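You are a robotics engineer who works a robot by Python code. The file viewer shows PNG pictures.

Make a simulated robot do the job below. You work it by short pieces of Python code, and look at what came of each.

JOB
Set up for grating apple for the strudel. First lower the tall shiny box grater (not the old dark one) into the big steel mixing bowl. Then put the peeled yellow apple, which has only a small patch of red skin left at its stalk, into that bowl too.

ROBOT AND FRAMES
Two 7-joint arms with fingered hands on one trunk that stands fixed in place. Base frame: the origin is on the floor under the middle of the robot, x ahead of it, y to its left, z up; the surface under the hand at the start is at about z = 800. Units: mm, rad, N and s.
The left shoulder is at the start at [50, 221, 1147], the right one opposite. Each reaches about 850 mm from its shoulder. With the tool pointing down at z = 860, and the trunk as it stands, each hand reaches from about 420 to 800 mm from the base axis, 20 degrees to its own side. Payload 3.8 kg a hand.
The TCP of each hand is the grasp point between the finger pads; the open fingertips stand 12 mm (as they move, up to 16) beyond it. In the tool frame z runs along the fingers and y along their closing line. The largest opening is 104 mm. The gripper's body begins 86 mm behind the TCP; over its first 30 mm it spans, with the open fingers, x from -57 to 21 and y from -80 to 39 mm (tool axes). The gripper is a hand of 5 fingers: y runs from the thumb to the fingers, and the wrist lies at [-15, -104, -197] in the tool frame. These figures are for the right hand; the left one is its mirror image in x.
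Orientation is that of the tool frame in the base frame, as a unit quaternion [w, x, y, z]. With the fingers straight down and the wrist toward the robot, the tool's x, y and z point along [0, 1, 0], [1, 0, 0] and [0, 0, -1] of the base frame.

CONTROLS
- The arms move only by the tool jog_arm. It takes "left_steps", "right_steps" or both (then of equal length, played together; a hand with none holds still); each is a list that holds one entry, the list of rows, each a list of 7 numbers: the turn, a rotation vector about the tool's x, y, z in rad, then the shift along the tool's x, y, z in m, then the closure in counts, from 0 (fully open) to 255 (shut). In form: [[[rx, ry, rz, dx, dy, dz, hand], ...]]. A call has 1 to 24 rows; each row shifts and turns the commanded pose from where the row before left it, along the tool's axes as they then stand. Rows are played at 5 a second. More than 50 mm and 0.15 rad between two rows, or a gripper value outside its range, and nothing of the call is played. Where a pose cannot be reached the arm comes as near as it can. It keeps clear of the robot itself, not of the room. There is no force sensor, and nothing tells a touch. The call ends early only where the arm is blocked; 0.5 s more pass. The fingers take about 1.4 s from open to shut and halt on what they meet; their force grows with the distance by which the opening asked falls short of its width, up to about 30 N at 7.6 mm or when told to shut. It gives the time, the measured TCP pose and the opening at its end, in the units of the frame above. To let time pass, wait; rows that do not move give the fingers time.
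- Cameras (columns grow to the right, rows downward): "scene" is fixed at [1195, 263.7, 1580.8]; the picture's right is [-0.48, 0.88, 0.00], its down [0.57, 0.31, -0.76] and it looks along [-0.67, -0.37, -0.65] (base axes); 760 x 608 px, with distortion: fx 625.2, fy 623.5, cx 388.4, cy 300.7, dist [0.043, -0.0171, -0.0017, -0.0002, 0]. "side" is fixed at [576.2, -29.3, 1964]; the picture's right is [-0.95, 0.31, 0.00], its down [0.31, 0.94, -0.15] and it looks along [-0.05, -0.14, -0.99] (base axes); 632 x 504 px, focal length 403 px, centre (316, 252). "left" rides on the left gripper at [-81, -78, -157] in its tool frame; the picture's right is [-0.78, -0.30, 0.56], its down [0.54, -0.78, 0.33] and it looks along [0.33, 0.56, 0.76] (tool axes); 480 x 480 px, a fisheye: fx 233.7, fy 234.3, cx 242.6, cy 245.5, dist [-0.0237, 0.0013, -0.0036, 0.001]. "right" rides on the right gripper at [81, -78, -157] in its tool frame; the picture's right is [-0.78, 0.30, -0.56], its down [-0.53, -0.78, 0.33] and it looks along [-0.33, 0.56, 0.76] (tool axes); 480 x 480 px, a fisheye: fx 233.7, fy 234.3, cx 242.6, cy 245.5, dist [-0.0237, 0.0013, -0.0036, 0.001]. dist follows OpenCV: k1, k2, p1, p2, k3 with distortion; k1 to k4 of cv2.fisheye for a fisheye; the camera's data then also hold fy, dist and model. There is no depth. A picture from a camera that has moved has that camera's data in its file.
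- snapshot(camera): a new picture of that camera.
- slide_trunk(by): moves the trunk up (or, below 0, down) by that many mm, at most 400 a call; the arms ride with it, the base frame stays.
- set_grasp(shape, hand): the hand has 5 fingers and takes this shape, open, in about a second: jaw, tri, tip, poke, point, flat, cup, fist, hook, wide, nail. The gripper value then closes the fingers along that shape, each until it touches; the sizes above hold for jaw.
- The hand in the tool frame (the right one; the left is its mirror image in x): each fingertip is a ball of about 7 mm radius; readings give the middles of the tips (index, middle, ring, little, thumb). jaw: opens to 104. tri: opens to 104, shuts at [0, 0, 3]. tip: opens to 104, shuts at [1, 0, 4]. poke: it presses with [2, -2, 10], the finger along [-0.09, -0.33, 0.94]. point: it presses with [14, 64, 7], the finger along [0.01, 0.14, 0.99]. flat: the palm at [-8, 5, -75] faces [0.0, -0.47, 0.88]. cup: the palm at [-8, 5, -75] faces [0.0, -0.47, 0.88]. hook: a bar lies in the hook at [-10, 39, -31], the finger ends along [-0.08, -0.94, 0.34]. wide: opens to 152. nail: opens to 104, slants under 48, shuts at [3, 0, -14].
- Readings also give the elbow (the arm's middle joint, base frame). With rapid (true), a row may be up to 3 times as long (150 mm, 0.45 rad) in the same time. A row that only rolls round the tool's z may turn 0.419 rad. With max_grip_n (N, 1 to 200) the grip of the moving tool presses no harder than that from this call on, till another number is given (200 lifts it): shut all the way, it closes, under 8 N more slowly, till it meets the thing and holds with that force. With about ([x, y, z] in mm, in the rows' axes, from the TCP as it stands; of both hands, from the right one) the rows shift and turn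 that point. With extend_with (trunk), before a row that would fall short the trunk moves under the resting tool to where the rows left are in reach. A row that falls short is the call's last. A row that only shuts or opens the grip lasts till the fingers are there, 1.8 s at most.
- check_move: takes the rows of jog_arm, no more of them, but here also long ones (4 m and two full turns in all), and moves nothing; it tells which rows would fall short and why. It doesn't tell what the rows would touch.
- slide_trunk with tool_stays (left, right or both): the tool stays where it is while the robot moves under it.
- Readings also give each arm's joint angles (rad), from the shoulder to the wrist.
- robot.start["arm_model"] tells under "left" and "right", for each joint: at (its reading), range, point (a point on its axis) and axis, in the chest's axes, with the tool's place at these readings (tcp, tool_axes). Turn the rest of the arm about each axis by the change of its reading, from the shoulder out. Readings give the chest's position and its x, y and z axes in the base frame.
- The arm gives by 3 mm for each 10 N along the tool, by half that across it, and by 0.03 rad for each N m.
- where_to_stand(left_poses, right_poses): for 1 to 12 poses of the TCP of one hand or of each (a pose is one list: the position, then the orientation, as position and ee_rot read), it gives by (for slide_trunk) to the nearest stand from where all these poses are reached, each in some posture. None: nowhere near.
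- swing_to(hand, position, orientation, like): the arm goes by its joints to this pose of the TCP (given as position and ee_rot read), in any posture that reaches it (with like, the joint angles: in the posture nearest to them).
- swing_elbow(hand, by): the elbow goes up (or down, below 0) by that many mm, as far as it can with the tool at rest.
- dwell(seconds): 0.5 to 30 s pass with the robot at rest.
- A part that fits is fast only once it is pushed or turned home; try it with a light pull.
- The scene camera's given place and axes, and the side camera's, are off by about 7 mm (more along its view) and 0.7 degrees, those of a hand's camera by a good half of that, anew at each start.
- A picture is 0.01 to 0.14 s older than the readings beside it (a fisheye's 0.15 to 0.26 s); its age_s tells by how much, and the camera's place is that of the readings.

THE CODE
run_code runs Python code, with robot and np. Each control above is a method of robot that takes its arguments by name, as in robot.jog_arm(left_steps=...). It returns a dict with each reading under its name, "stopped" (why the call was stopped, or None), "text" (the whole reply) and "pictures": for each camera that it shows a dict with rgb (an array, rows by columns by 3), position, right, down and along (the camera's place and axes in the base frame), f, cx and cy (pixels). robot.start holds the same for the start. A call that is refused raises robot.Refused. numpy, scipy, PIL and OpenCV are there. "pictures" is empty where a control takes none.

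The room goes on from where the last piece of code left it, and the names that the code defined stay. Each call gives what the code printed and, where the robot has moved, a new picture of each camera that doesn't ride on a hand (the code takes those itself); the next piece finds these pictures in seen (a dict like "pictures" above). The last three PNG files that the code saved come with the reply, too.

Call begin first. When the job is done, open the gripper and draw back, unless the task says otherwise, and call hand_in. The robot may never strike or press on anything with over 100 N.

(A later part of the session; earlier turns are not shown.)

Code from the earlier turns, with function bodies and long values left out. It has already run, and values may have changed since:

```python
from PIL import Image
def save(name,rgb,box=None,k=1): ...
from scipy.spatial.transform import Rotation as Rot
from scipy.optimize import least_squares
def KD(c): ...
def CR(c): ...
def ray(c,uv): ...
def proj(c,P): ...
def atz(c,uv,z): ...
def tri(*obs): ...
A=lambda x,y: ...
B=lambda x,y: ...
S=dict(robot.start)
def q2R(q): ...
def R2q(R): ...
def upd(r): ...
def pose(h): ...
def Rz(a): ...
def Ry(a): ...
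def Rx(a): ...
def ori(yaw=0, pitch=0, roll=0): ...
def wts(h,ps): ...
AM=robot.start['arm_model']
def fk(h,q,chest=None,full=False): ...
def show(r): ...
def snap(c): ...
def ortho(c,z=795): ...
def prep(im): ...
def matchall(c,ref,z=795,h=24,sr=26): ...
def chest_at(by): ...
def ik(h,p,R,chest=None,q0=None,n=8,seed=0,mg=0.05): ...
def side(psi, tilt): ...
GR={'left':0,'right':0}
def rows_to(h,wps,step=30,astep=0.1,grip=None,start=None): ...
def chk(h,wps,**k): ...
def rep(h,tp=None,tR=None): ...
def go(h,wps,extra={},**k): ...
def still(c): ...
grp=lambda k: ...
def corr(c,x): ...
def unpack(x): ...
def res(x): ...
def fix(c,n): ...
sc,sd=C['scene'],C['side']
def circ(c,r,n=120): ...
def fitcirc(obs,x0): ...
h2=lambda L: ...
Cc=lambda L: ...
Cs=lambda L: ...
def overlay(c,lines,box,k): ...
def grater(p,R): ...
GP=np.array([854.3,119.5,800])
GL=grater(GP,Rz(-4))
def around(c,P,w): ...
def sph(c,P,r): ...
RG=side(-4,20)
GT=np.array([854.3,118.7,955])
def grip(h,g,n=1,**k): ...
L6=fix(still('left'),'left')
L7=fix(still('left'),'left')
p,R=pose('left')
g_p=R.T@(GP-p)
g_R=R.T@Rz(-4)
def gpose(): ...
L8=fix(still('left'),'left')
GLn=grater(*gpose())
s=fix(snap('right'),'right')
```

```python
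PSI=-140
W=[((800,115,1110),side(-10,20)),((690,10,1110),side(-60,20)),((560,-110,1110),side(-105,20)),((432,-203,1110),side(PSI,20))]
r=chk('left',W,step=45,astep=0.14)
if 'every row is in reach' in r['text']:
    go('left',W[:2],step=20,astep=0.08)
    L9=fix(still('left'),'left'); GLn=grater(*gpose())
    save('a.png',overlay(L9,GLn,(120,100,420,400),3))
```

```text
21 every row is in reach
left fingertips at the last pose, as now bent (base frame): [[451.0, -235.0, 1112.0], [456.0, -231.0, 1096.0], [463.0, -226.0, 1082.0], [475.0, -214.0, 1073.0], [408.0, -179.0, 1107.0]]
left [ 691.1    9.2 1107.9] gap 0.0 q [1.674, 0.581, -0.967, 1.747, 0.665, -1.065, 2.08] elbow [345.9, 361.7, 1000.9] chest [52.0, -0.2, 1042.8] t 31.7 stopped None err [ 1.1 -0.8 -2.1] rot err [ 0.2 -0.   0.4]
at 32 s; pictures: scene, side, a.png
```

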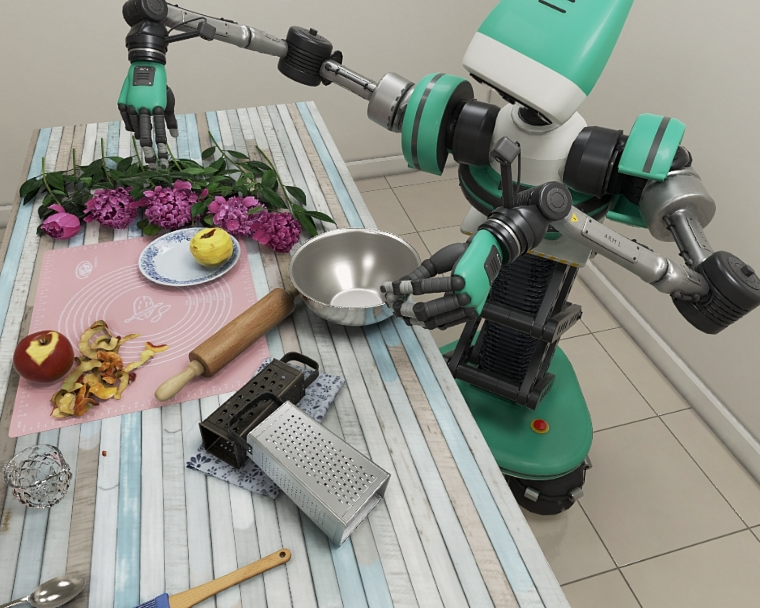

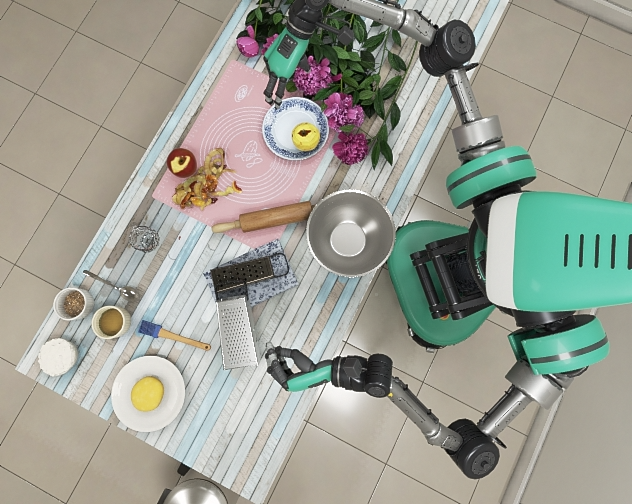

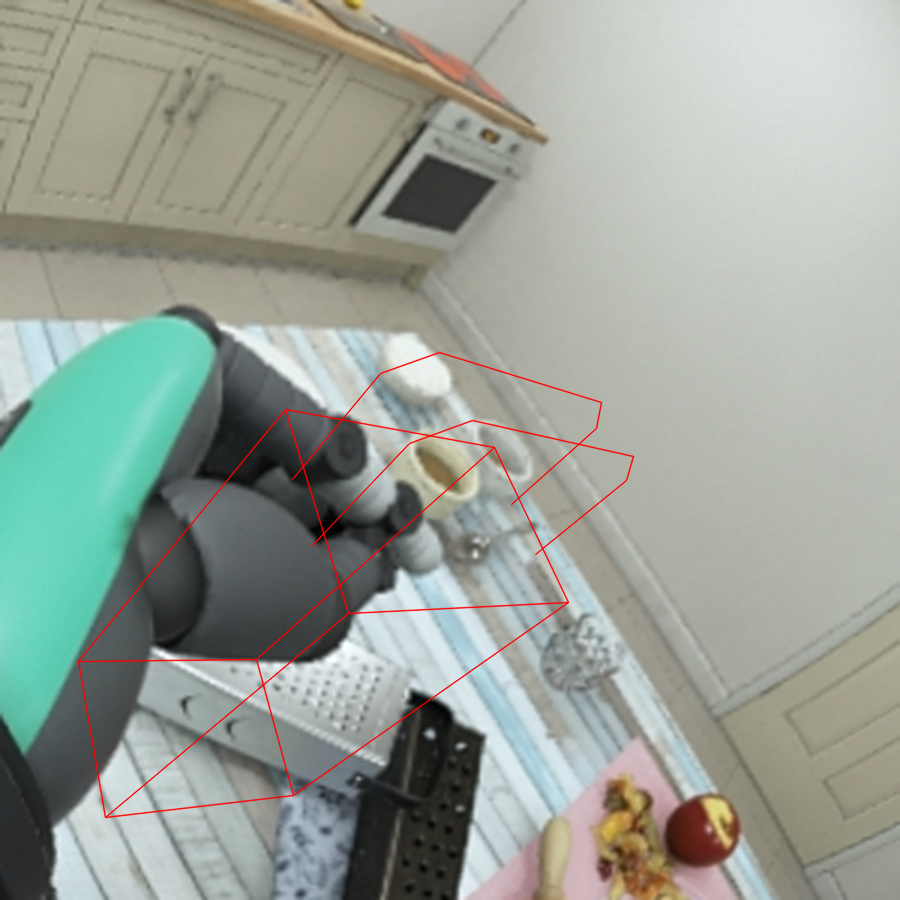

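```python
print(S['left_fingertips'])
grip('left',0,1)
s1=fix(snap('scene'),'scene'); d1=fix(snap('side'),'side'); r1=fix(still('right'),'right'); l1=fix(snap('left'),'left')
save('a.png',np.hstack([np.array(Image.fromarray(x['rgb']).crop((170,330,410,570)).resize((840,840),Image.LANCZOS)) for x in (sc,s1)]))
save('b.png',np.hstack([np.array(Image.fromarray(x['rgb']).crop((180,230,320,380)).resize((840,900),Image.LANCZOS)) for x in (sd,d1)]))
save('c.png',np.hstack([np.array(Image.fromarray(r1['rgb']).crop((110,50,250,190)).resize((840,840),Image.LANCZOS)),np.array(Image.fromarray(l1['rgb']).crop((130,280,330,480)).resize((840,840),Image.LANCZOS))]))
```

```text
[[-10.4, -1.7, 1.4], [9.7, 3.0, 3.3], [26.9, 3.8, 0.0], [43.4, 5.5, -12.6], [-1.5, 4.6, -1.0]]
left [ 691.     9.  1107.9] gap 103.3 q [1.674, 0.581, -0.967, 1.747, 0.665, -1.065, 2.08] elbow [345.9, 361.7, 1000.9] chest [51.9, -0.2, 1042.8] t 33.3 stopped None
[[-5.8, 56.8, 3.0], [11.0, 59.1, 3.9], [28.4, 58.6, 0.1], [43.5, 56.9, -18.5], [-0.3, -59.2, 1.5]]
at 34 s; pictures: scene, side, a.png, b.png, c.png
```

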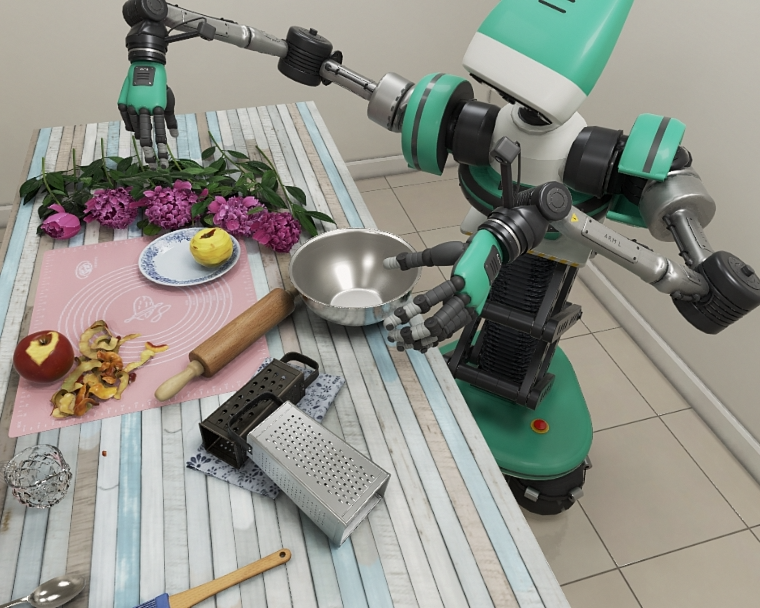

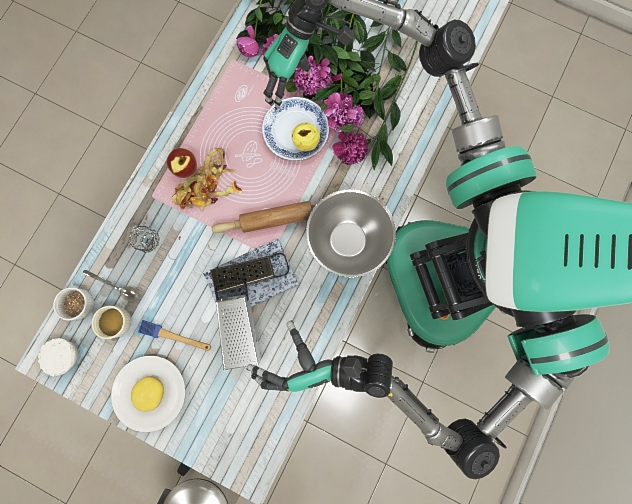

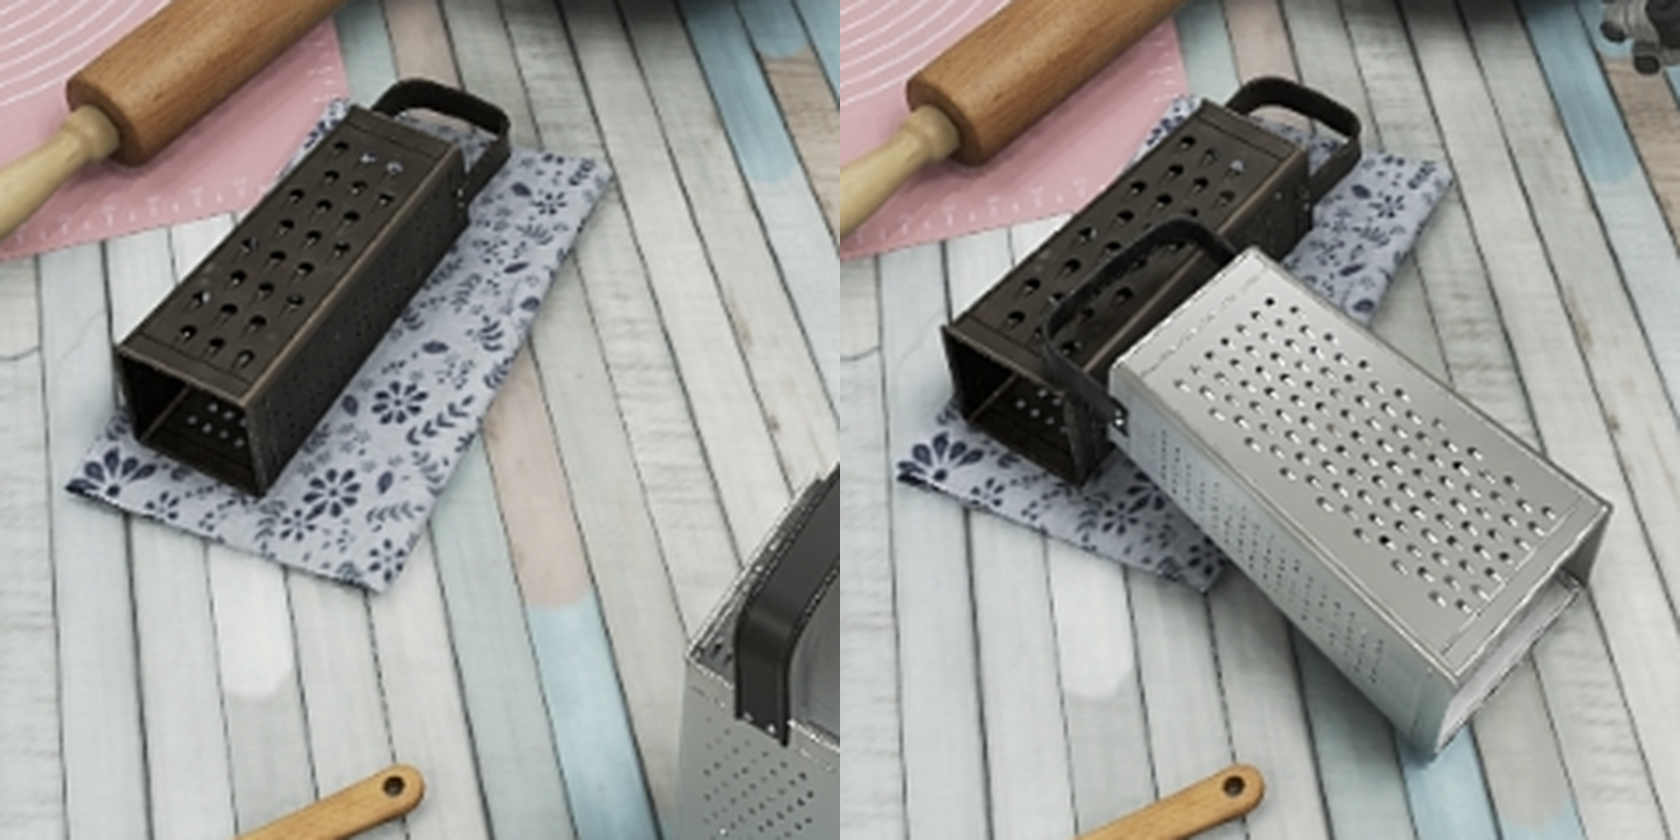

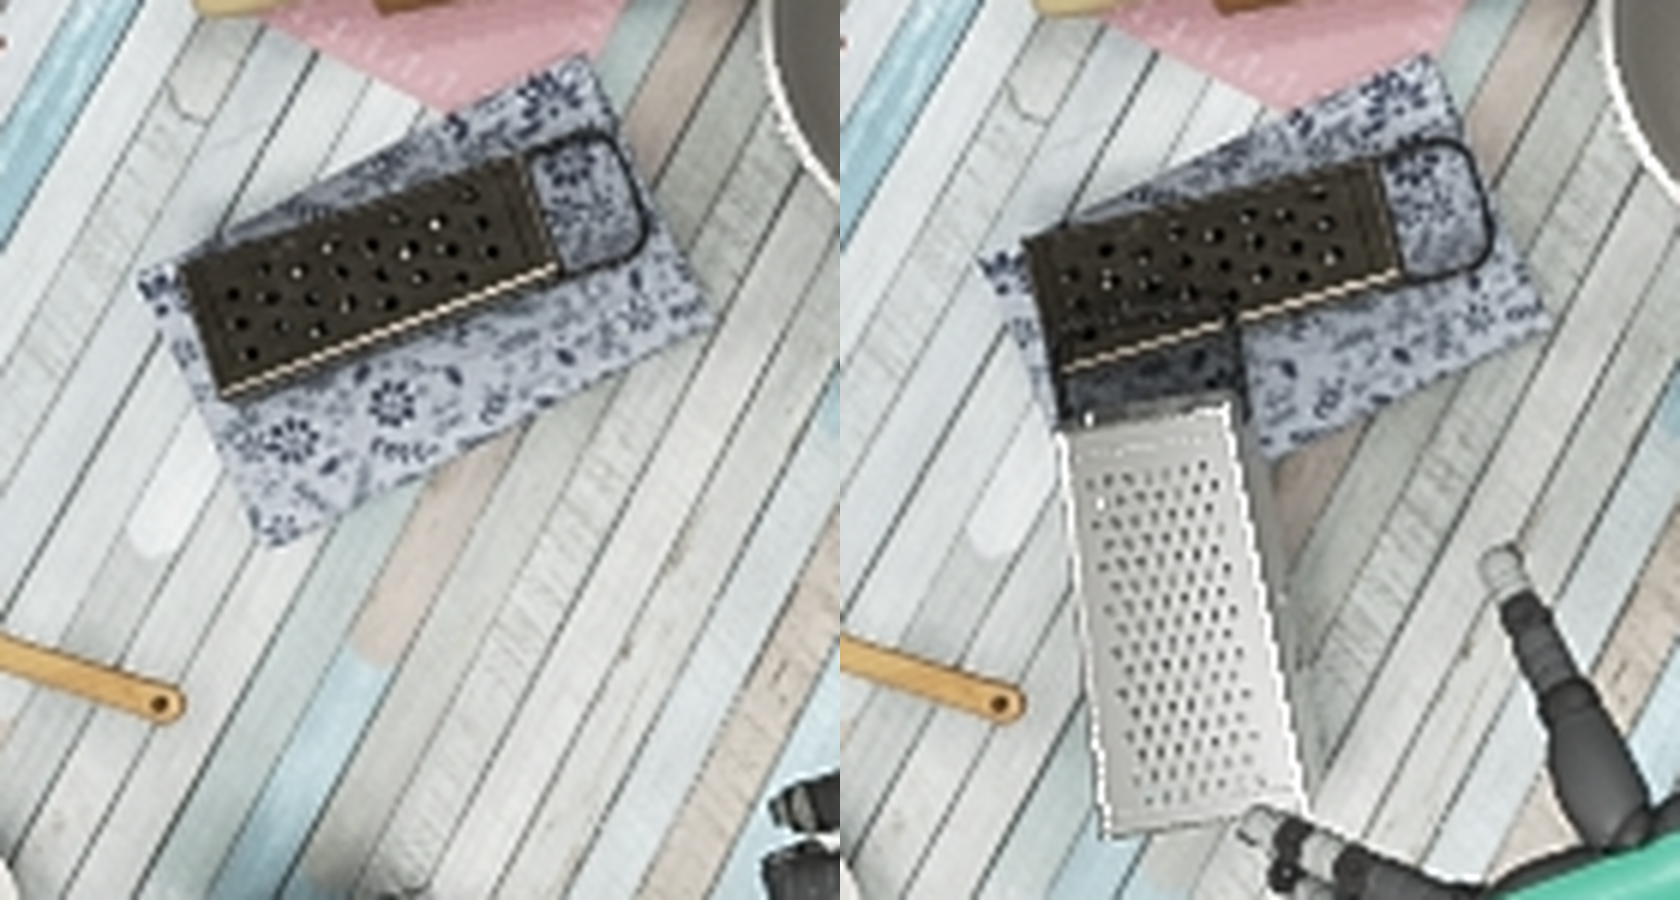

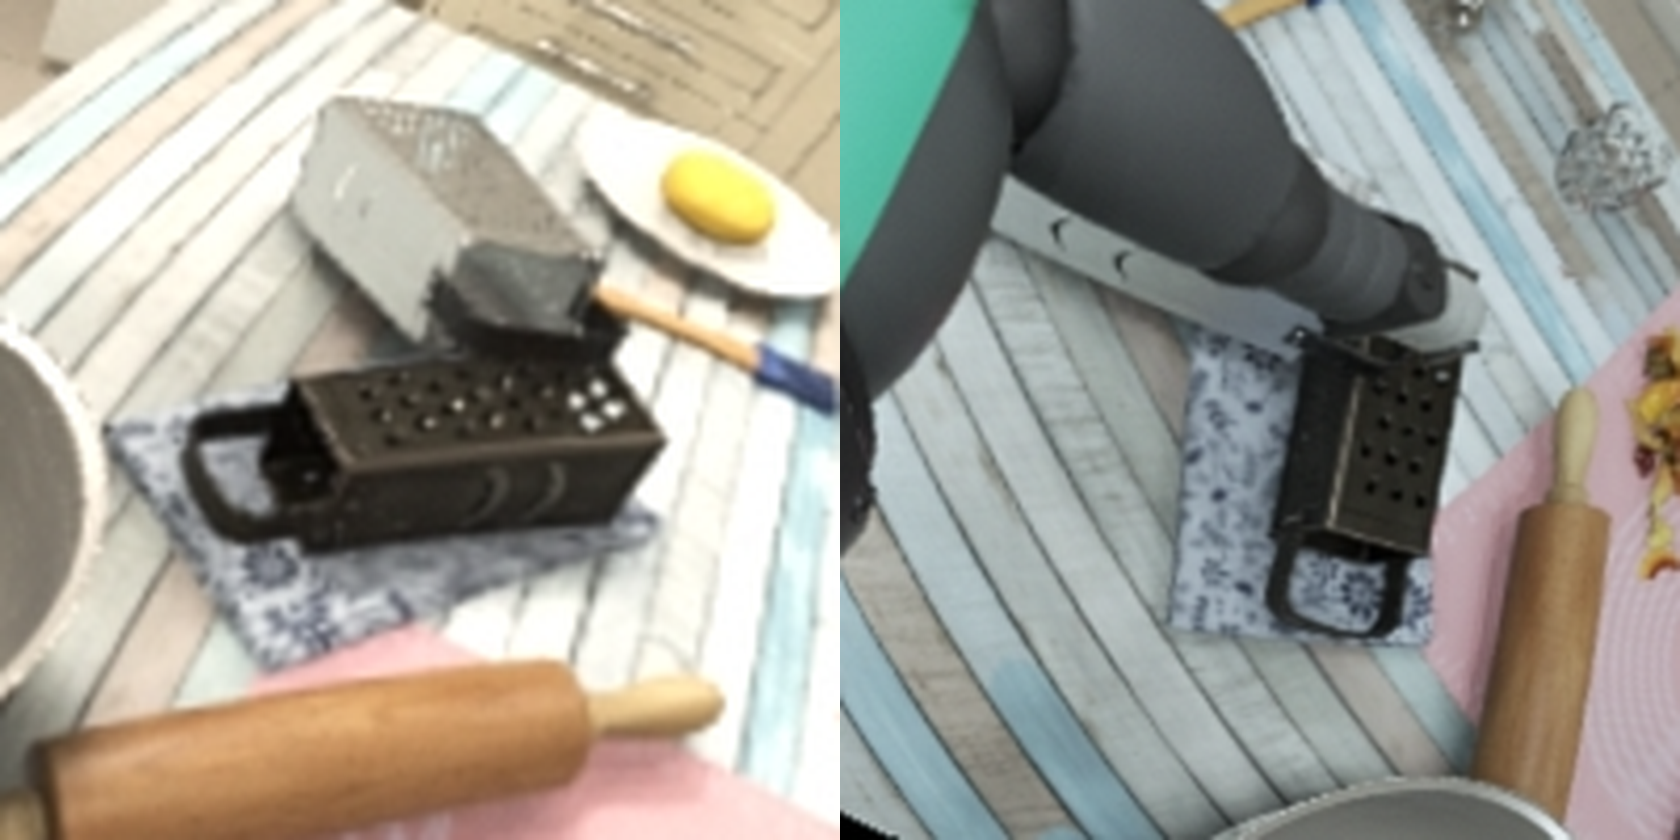

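```python
As=lambda x,y:(170+(x-840)/3.5-.5,330+y/3.5-.5); Bs=lambda x,y:(180+(x-840)/6-.5,230+y/6-.5)
pairs=[((1112,362),(1060,432)),((1255,246),(1231,403)),((1447,672),(1103,838)),((1612,506),(1308,808))]
for a,b in pairs: print(tri((s1,As(*a)),(d1,Bs(*b))))
mp=np.array([[38,27.5,179],[-38,27.5,179],[45,35,0],[-45,35,0.]])
def fitpose(obs,p0,R0_):
    def f(x):
        R=Rot.from_rotvec(x[3:]).as_matrix()@R0_
        return np.concatenate([proj(c,R@np.array(m,float)+x[:3])[0]-uv for c,m,uv in obs])
    s=least_squares(f,np.r_[p0,0,0,0]); return s.x[:3],Rot.from_rotvec(s.x[3:]).as_matrix()@R0_,np.abs(s.fun).max()
obs=[(s1,m,As(*a)) for m,(a,b) in zip(mp,pairs)]+[(d1,m,Bs(*b)) for m,(a,b) in zip(mp,pairs)]+[(s1,(45,-35,0),As(1436,757))]
LP,LR,e=fitpose(obs,[790,40,835],Rz(-10)@Rx(80)); print(LP.round(1),LR.round(3),e)
GLn=grater(LP,LR); cen=LP+LR@[0,0,110]
save('a.png',np.vstack([np.hstack([overlay(c,GLn,around(c,cen,w),640/(2*w)) for c,w in row]) for row in [((s1,128),(d1,64)),((r1,40),(l1,80))]]))
```

```text
(array([ 819.3, -136.1,  901.6]), [0.6, 0.6])
(array([ 744.9, -124.4,  899. ]), [0.6, 0.6])
(array([855.8,  35. , 875.2]), [1.2, 1.2])
(array([767.3,  51.8, 871.8]), [0.1, 0.1])
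[811.7  37.8 840.8] [[ 0.985  0.018 -0.173]
 [-0.174  0.17  -0.97 ]
 [ 0.012  0.985  0.171]] 1.276334272797726
at 34 s; pictures: a.png
```

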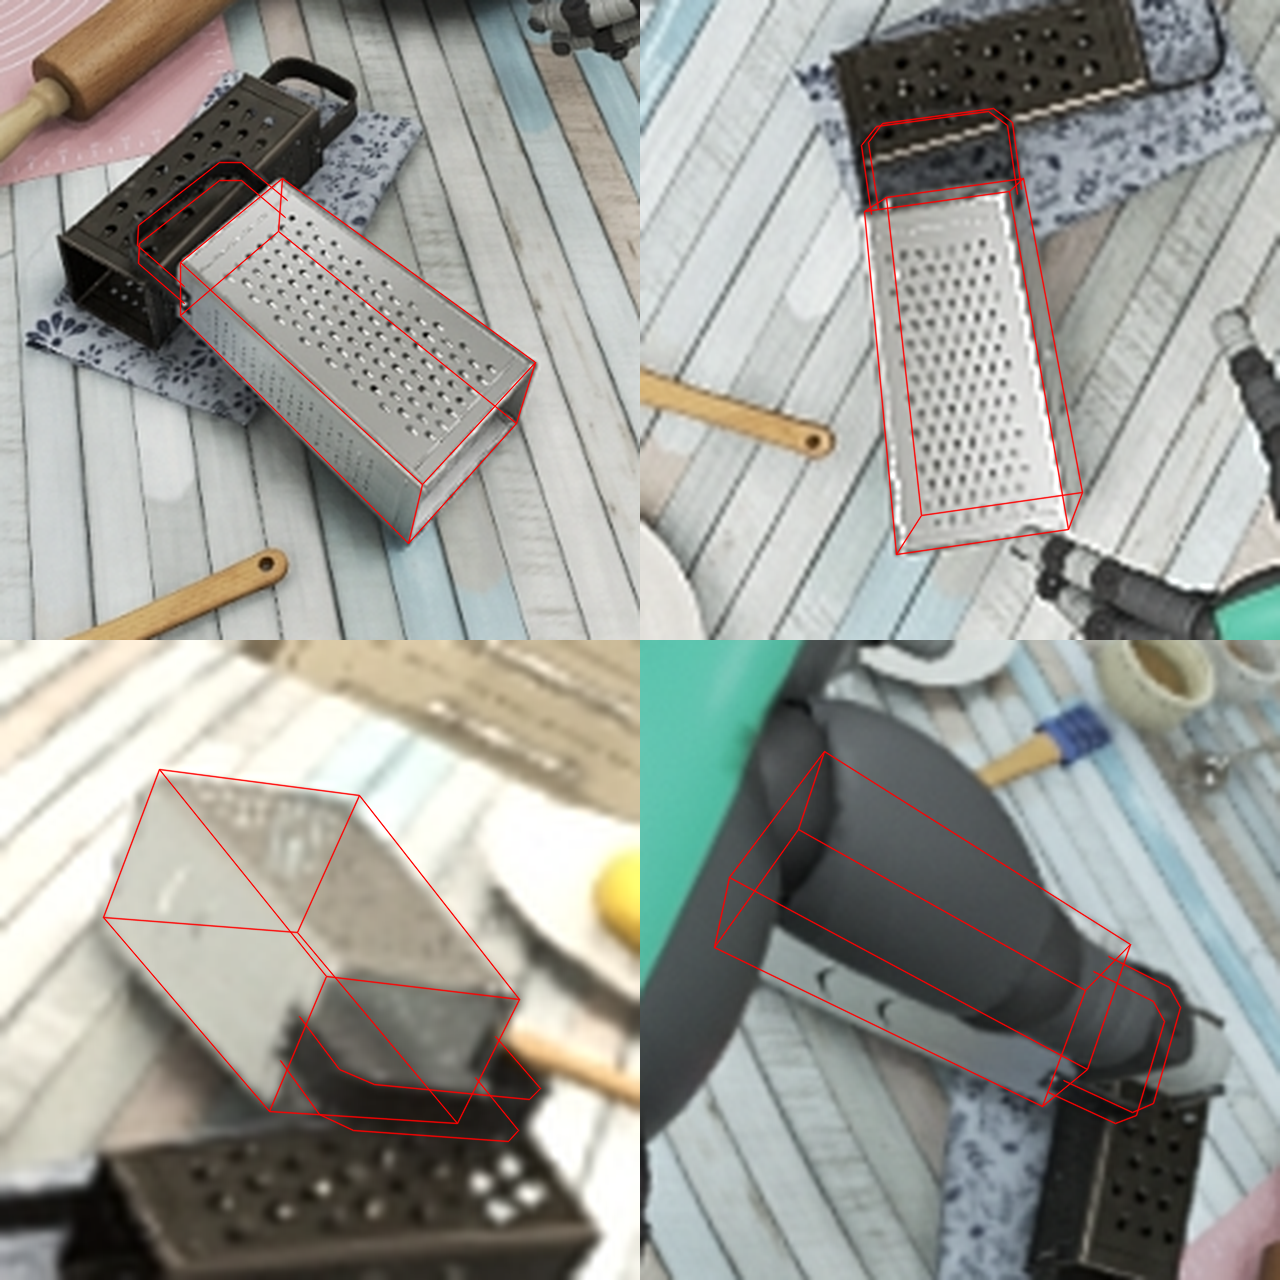

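```python
go('left',[((620,240,1100),side(-70,25))])
def ggrasp(LP,LR,h,a,pitch=0,off=0):
    gx_,gy_,gz_=LR.T; a=np.radians(a)
    z=-gy_*np.cos(a)-gz_*np.sin(a); y=gx_; x=np.cross(y,z)
    return LP+h*gz_+off*gy_, np.c_[x,y,z]@Rx(-pitch)
for by in (-100,-130):
  for a in (0,15,25):
    for pitch in (0,8):
        p,R=ggrasp(LP,LR,115,a,pitch,3)
        e,q=ik('right',p,R,chest_at(by),q0=[1.3,0.6,0.8,0.6,1.2,-1.2,0.3],n=3)
        print(by,a,pitch,p.round(),round(e,1),q.round(2))
p,R=ggrasp(LP,LR,115,15,5,3)
chk('right',[((600,-300,1080),ori(0,10)),(p+[-30,0,130],R),(p,R)],step=45,astep=0.14)
```

```text
left [ 622.   241.7 1099.8] gap 103.2 q [1.447, 1.269, -0.691, 1.829, 1.606, -0.846, 1.269] elbow [194.7, 495.7, 1012.6] chest [52.4, 0.2, 1042.7] t 36.2 stopped None err [ 2.   1.7 -0.2] rot err [ 0.2 -0.  -0.3]
-100 0 0 [792. -73. 863.] 5.0 [ 1.97 -0.23 -2.36  0.19  1.88 -1.05  0.62]
-100 0 8 [792. -73. 863.] 0.0 [ 2.14 -0.08 -2.41  0.67  1.67 -0.9   0.98]
-100 15 0 [792. -73. 863.] 0.0 [ 1.66  0.02 -0.82  0.63  0.51 -1.23  0.66]
-100 15 8 [792. -73. 863.] 0.0 [ 1.47  0.02 -0.61  0.9   0.19 -1.25  0.68]
-100 25 0 [792. -73. 863.] 0.0 [ 1.55  0.08 -0.65  0.78  0.51 -1.21  0.66]
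-100 25 8 [792. -73. 863.] 0.0 [ 1.41  0.11 -0.6   1.    0.33 -1.18  0.75]
-130 0 0 [792. -73. 863.] 0.1 [ 1.95 -0.29 -0.3   0.08 -0.14 -1.2   0.49]
-130 0 8 [792. -73. 863.] 0.0 [ 1.65 -0.05 -0.72  0.78  0.11 -1.39  0.61]
-130 15 0 [792. -73. 863.] 0.0 [ 1.7   0.04 -0.74  0.74  0.47 -1.34  0.66]
-130 15 8 [792. -73. 863.] 0.0 [ 1.43 -0.33  0.08  0.98 -0.41 -1.31  0.33]
-130 25 0 [792. -73. 863.] 0.0 [ 1.62  0.11 -0.67  0.87  0.54 -1.29  0.7 ]
-130 25 8 [792. -73. 863.] 39.8 [ 2.19 -0.35  2.51  0.46 -2.46 -0.79  0.36]
17 right hand would fall short: row 12, 13, 14, 17 (row 12: joint 2 at its end (1 is at the shoulder); short by 5.0 mm and 0.0 rad; another posture of the arm reaches the last pose; with extend_with the robot looks for a place from which the rows are in reach)
right fingertips at the last pose, as now bent (base frame): [[849.0, -74.0, 869.0], [847.0, -92.0, 866.0], [773.0, -100.0, 917.0], [769.0, -111.0, 923.0], [732.0, -62.0, 857.0]]
at 36 s; pictures: scene, side
```

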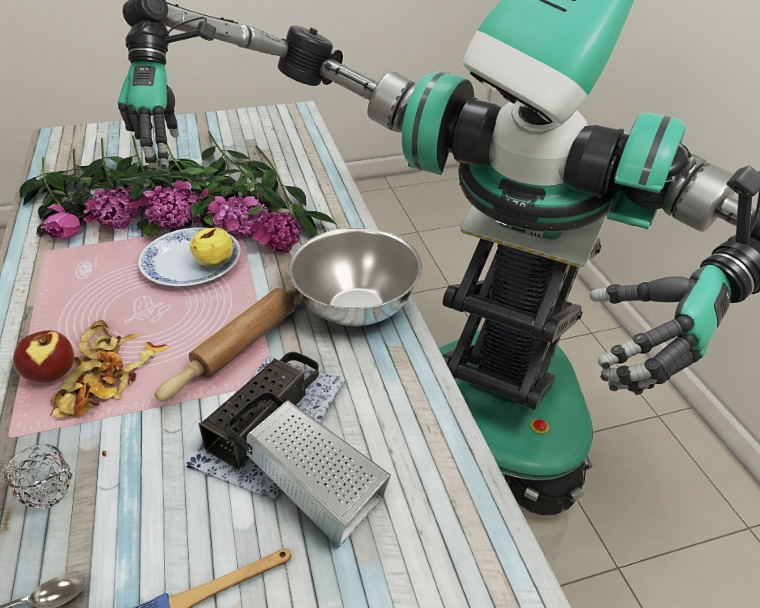

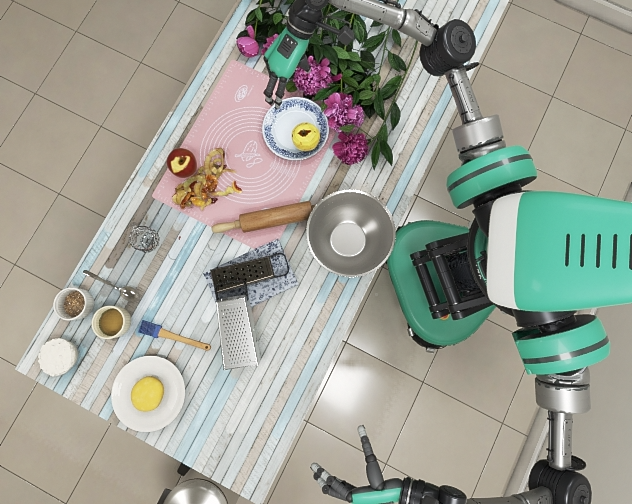

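```python
go('right',[((600,-300,1060),ori(0,8))])
r=upd(robot.swing_elbow(hand='right',by=60)); rep('right'); print(r['stopped'])
p,R=ggrasp(LP,LR,115,15,5,3)
chk('right',[(p+[-30,0,120],R),(p,R)],step=30,astep=0.14)
```

```text
right [ 598.1 -298.9 1058.3] gap 102.2 q [0.098, 2.335, 0.386, 1.765, 1.936, -0.826, 0.562] elbow [158.7, -424.0, 1232.6] chest [52.0, -0.4, 1041.5] t 38.7 stopped None err [-1.9  1.1 -1.7] rot err [-0.2 -0.   0.1]
right [ 600.3 -299.4 1060.8] gap 102.2 q [0.171, 2.527, 0.188, 1.763, 2.199, -0.663, 0.433] elbow [150.5, -384.8, 1268.7] chest [52.5, 0.1, 1044.1] t 39.5 stopped None
None
15 right hand would fall short: row 8, 9, 10, 14, 15 (row 8: joint 2 at its end (1 is at the shoulder); short by 28.0 mm and 0.017 rad; another posture of the arm reaches the last pose; with extend_with the robot looks for a place from which the rows are in reach)
right fingertips at the last pose, as now bent (base frame): [[850.0, -75.0, 868.0], [848.0, -93.0, 866.0], [774.0, -100.0, 916.0], [770.0, -112.0, 922.0], [733.0, -62.0, 857.0]]
at 40 s; pictures: scene, side
```

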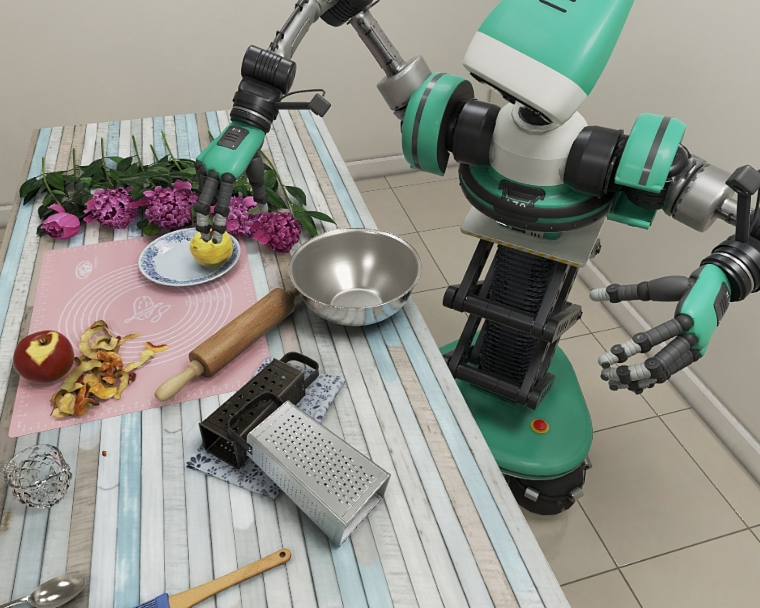

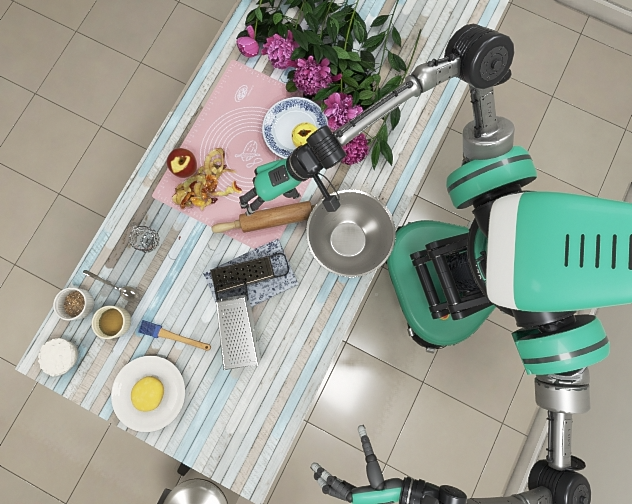

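```python
def ik_near(h,p,R,qn,chest=None,w=np.ones(7)):
    rg=np.array(AM[h]['range']); lo,hi=rg[:,0]+.03,rg[:,1]-.03; qn=np.clip(np.array(qn,float),lo+1e-3,hi-1e-3)
    def f(q):
        pp,RR=fk(h,q,chest); return np.r_[pp-p,200*Rot.from_matrix(R.T@RR).as_rotvec(),0.5*w*(q-qn)]
    s=least_squares(f,qn,bounds=(lo,hi),max_nfev=100); return np.linalg.norm(s.fun[:6]),s.x
PT=np.array([660,-200,1050.]);RT=ori(-5,10)
e,qT=ik_near('right',PT,RT,[1.8,0.6,-1.2,1.4,1.0,-1.4,0.6]); print(e,qT.round(2))
qa=np.array(S['right_joint angles'])
for t in np.linspace(0,1,9):
    p,R,pts=fk('right',qa+t*(qT-qa),full=True); print(round(t,2),p.round(),pts[3].round(),pts[5].round())
```

```text
0.0006854301376626092 [ 1.92  0.76 -1.09  1.61  1.   -1.55  0.8 ]
0.0 [ 599. -301. 1060.] [ 147. -385. 1270.] [ 468. -315. 1241.]
0.12 [ 570. -406. 1082.] [ 100. -437. 1232.] [ 427. -410. 1254.]
0.25 [ 544. -475. 1063.] [  74. -477. 1176.] [ 398. -480. 1233.]
0.38 [ 537. -500. 1023.] [  76. -503. 1113.] [ 395. -516. 1194.]
0.5 [ 554. -483.  983.] [ 104. -513. 1058.] [ 418. -515. 1157.]
0.62 [ 587. -433.  961.] [ 154. -507. 1020.] [ 459. -477. 1139.]
0.75 [ 622. -362.  966.] [ 214. -486. 1007.] [ 501. -407. 1149.]
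0.88 [ 649. -281.  997.] [ 273. -450. 1022.] [ 526. -312. 1182.]
1.0 [ 660. -200. 1050.] [ 319. -403. 1061.] [ 522. -203. 1226.]
at 40 s; pictures: none, as the robot has not moved
```

```python
try:
    r=upd(robot.swing_to(hand='right',position=PT.tolist(),orientation=R2q(RT),like=qT.tolist())); rep('right',PT,RT)
    p,R=ggrasp(LP,LR,115,15,5,3)
    chk('right',[(p+[-20,-10,100],R),(p,R)],step=30,astep=0.14)
except robot.Refused as ex: print(ex)
```

```text
right [ 661.  -199.1 1051.1] gap 102.2 q [2.049, 0.791, -1.253, 1.602, 1.091, -1.484, 0.838] elbow [309.1, -408.3, 1083.2] chest [53.5, -0.7, 1042.8] t 43.4 stopped None err [1.  0.9 1.1] rot err [ 0.1  0.1 -0. ]
11 every row is in reach
right fingertips at the last pose, as now bent (base frame): [[850.0, -75.0, 866.0], [848.0, -93.0, 863.0], [774.0, -101.0, 914.0], [770.0, -112.0, 920.0], [733.0, -63.0, 854.0]]
at 43 s; pictures: scene, side
```

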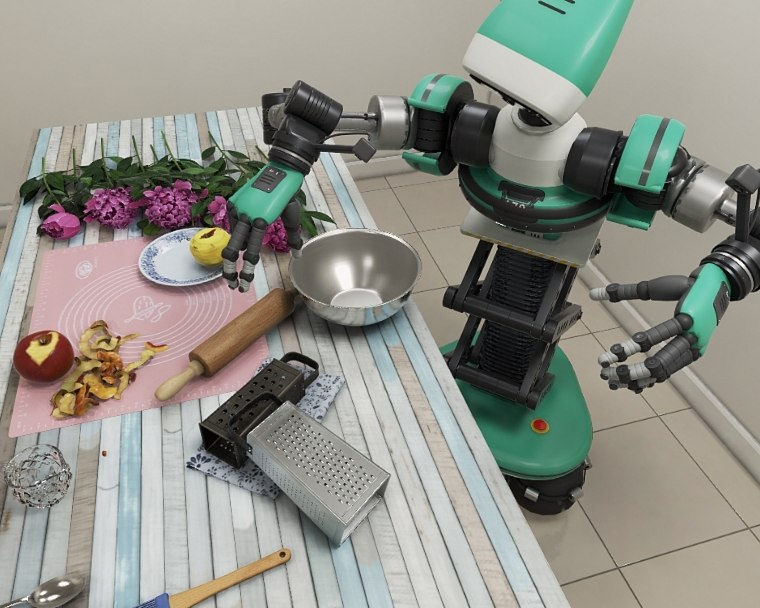

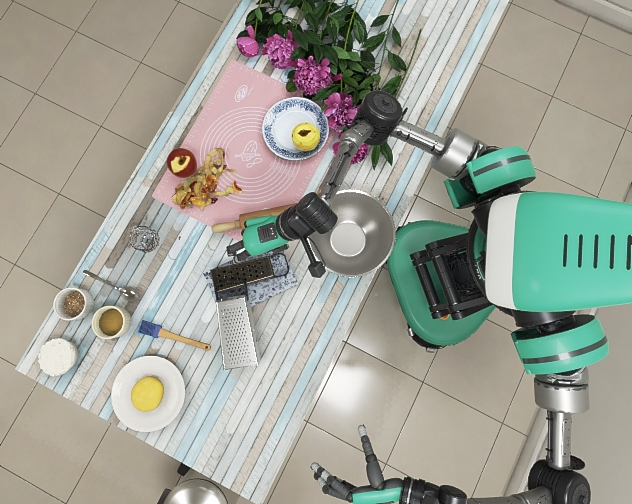

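```python
pg,Rg=ggrasp(LP,LR,115,15,5,3)
go('right',[(pg+[-15,-10,90],Rg)],step=25)
r2=fix(still('right'),'right'); l2=fix(snap('left'),'left'); s2=fix(snap('scene'),'scene')
save('a.png',overlay(r2,grater(LP,LR),(90,130,390,430),3))
def toolpts(h,L):
    p,R=pose(h); return [np.array(l,float)@R.T+p for l in L]
grid=[[[x,20,-80],[x,20,10]] for x in(-50,-25,0,25)]+[[[-60,20,z],[25,20,z]] for z in(-60,-40,-20,0)]
save('b.png',overlay(s2,toolpts('right',grid),around(s2,pose('right')[0]+[0,0,40],80),6))
save('c.png',overlay(l2,grater(LP,LR),around(l2,pose('right')[0],80),6))
```

```text
right [775.5 -84.8 951.3] gap 102.2 q [1.936, 0.255, -1.34, 0.923, 0.972, -1.257, 0.892] elbow [382.5, -266.9, 1058.5] chest [53.6, -1.0, 1043.0] t 45.5 stopped None err [-1.3 -1.6 -2.1] rot err [-0.3  0.1  0.1]
at 46 s; pictures: scene, side, a.png, b.png, c.png
```

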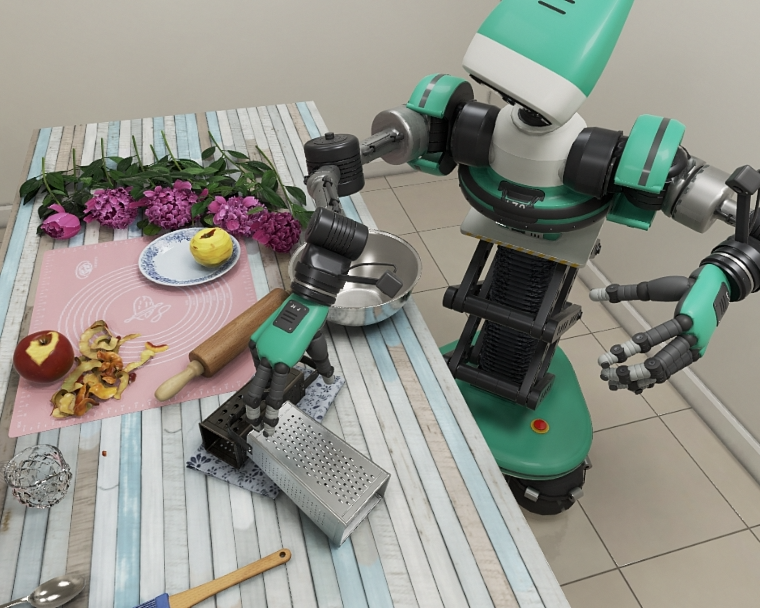

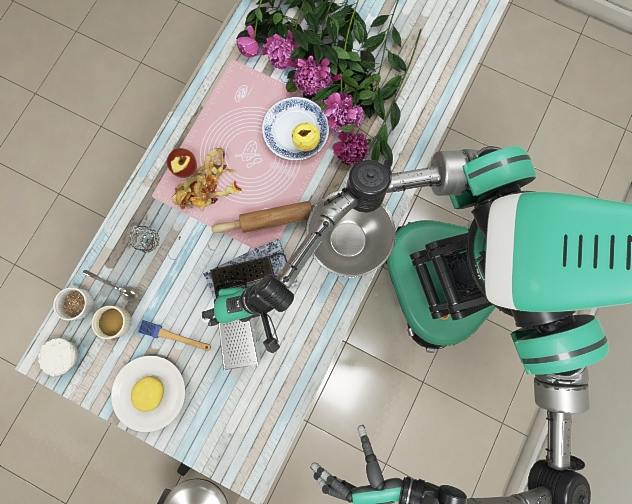

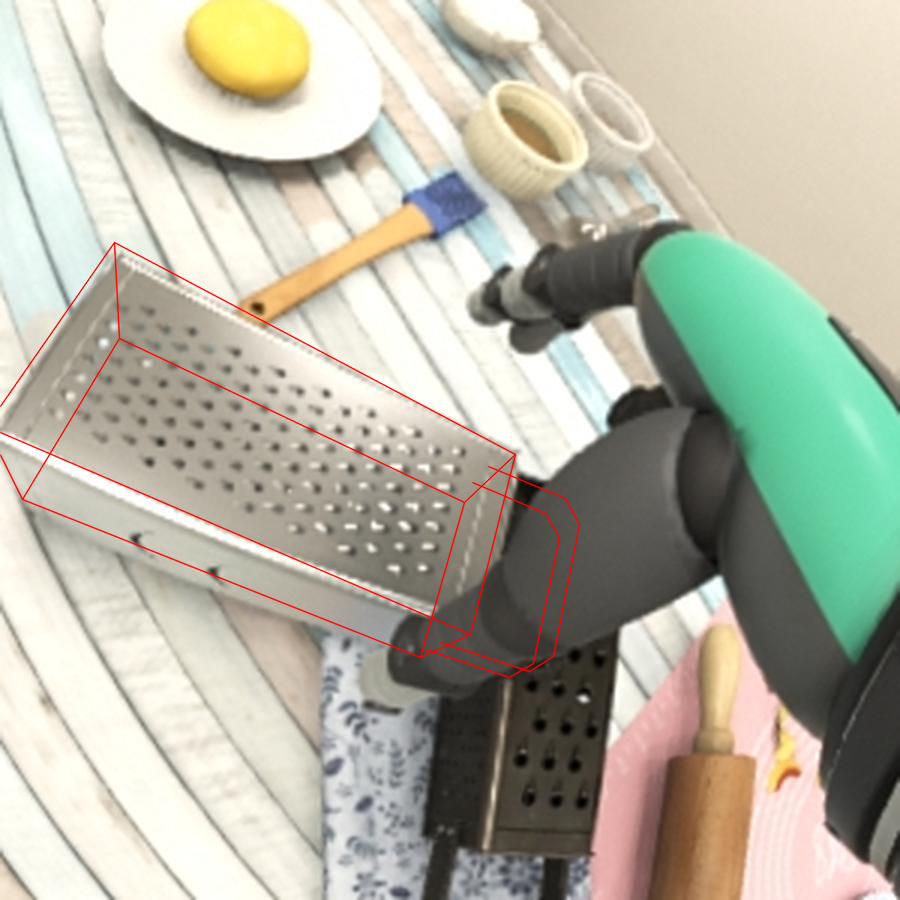

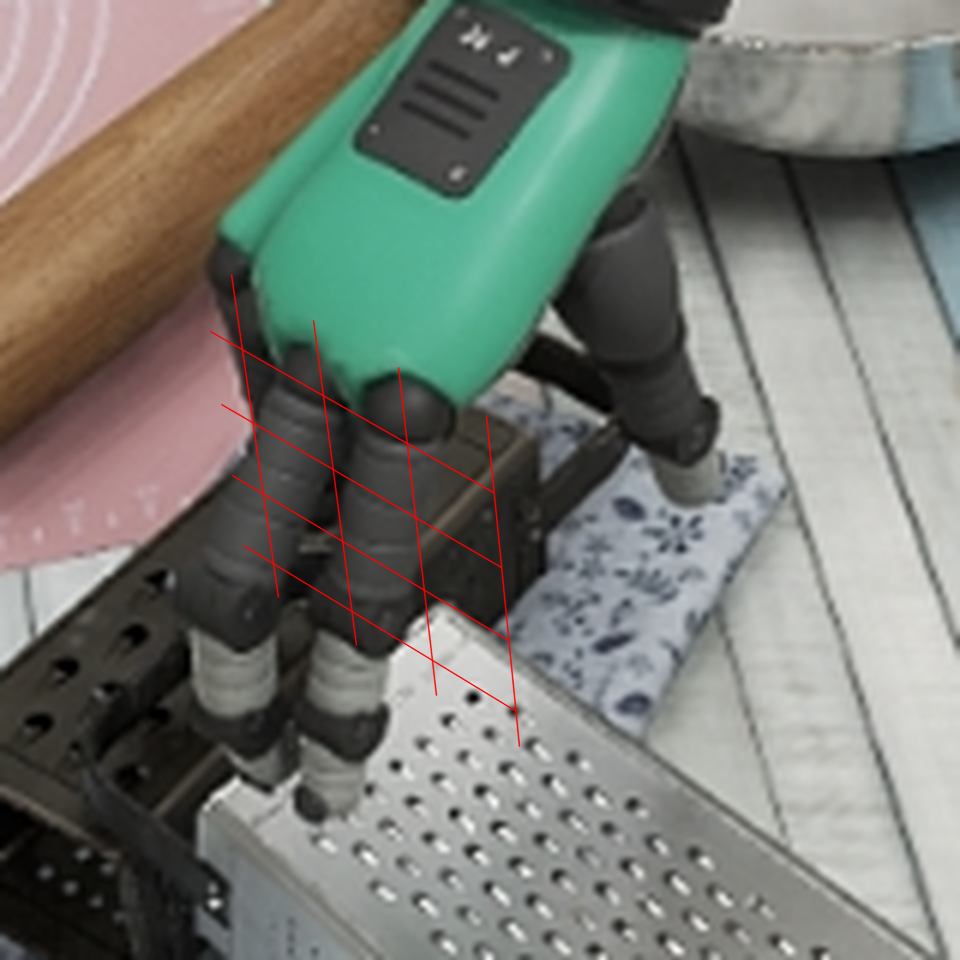

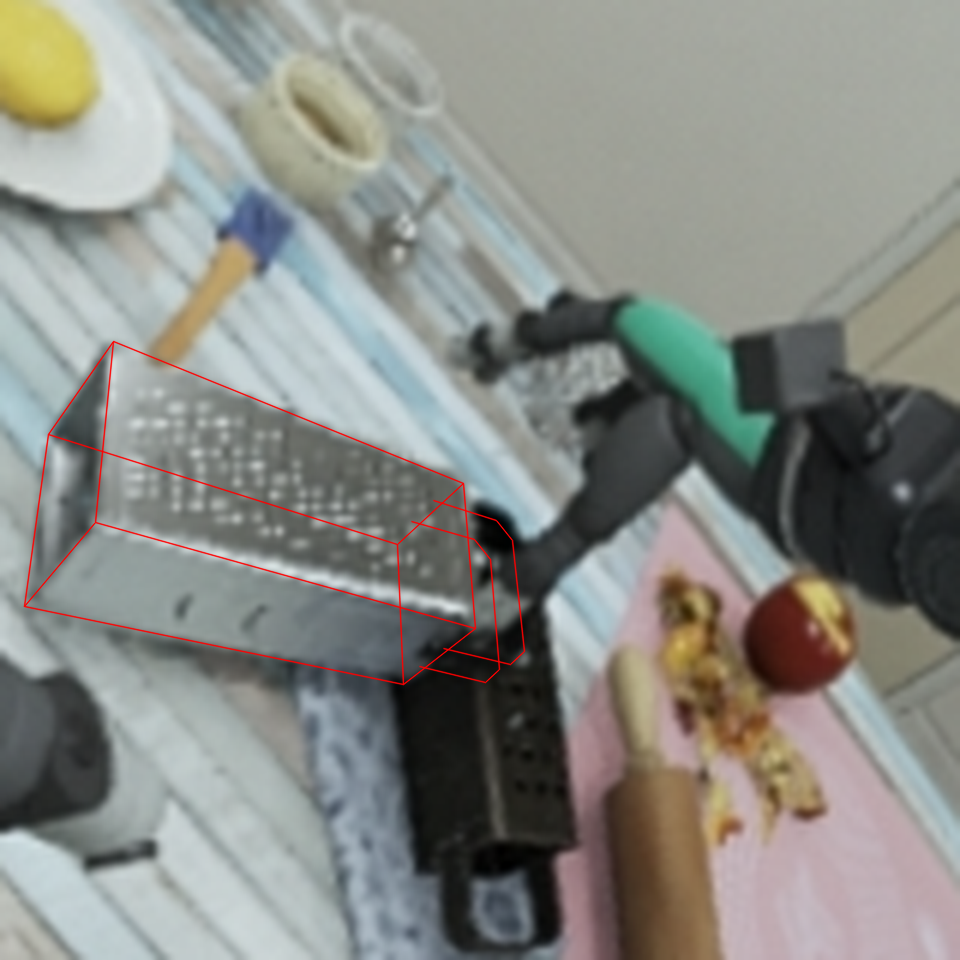

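```python
p,R=pose('right'); bx=around(l2,p,80)
k,e=tri((r2,(90+633/3-.5,130+408/3-.5)),(l2,(bx[0]+592/6-.5,bx[1]+413/6-.5))); print('ring knuckle',(R.T@(k-p)).round(1),e)
Ar=lambda x,y:(90+x/3-.5,130+y/3-.5); Al=lambda x,y:(bx[0]+x/6-.5,bx[1]+y/6-.5)
obs2=obs+[(r2,(45,35,0),Ar(120,252)),(r2,(38,27.5,179),Ar(515,461)),(r2,(-45,35,0),Ar(-8,432)),(r2,(-45,-35,0),Ar(22,500)),
 (l2,(45,35,0),Al(114,343)),(l2,(-45,35,0),Al(98,521)),(l2,(-45,-35,0),Al(24,607)),(l2,(38,27.5,179),Al(466,487))]
LP,LR,e=fitpose(obs2,LP,LR); print(LP.round(1),LR.round(3),e)
```

```text
ring knuckle [-28.3  27.6 -35.7] [1.3, 1.3]
[811.   36.6 839.1] [[ 0.984  0.025 -0.177]
 [-0.179  0.165 -0.97 ]
 [ 0.005  0.986  0.167]] 1.5370758081098757
at 46 s; pictures: none, as the robot has not moved
```

```python
pg,Rg=ggrasp(LP,LR,108,6,6,8); print(pg)
r=chk('right',[(pg+[0,0,50],Rg),(pg,Rg)],step=15)
if 'every row is in reach' in r['text']:
    go('right',[(pg+[0,0,50],Rg),(pg+[0,0,22],Rg)],step=12)
    r2=fix(still('right'),'right'); l2=fix(snap('left'),'left'); s2=fix(snap('scene'),'scene')
    save('a.png',overlay(r2,grater(LP,LR),(60,130,360,430),3))
    save('b.png',overlay(s2,grater(LP,LR),around(s2,pose('right')[0]+[0,0,20],100),4))
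    save('c.png',overlay(l2,grater(LP,LR),around(l2,pose('right')[0],60),7))
```

```text
[792.0925993  -66.84619703 864.99975991]
7 every row is in reach
right fingertips at the last pose, as now bent (base frame): [[852.0, -69.0, 870.0], [850.0, -87.0, 870.0], [776.0, -87.0, 922.0], [773.0, -97.0, 929.0], [734.0, -58.0, 858.0]]
right [791.6 -66.9 887.8] gap 102.2 q [1.873, 0.066, -1.44, 0.679, 0.883, -1.176, 0.857] elbow [381.6, -212.5, 1048.0] chest [50.6, 0.6, 1045.8] t 48.1 stopped None err [-0.5 -0.1  0.8] rot err [ 0.1 -0.3  0. ]
at 49 s; pictures: scene, side, a.png, b.png, c.png
```

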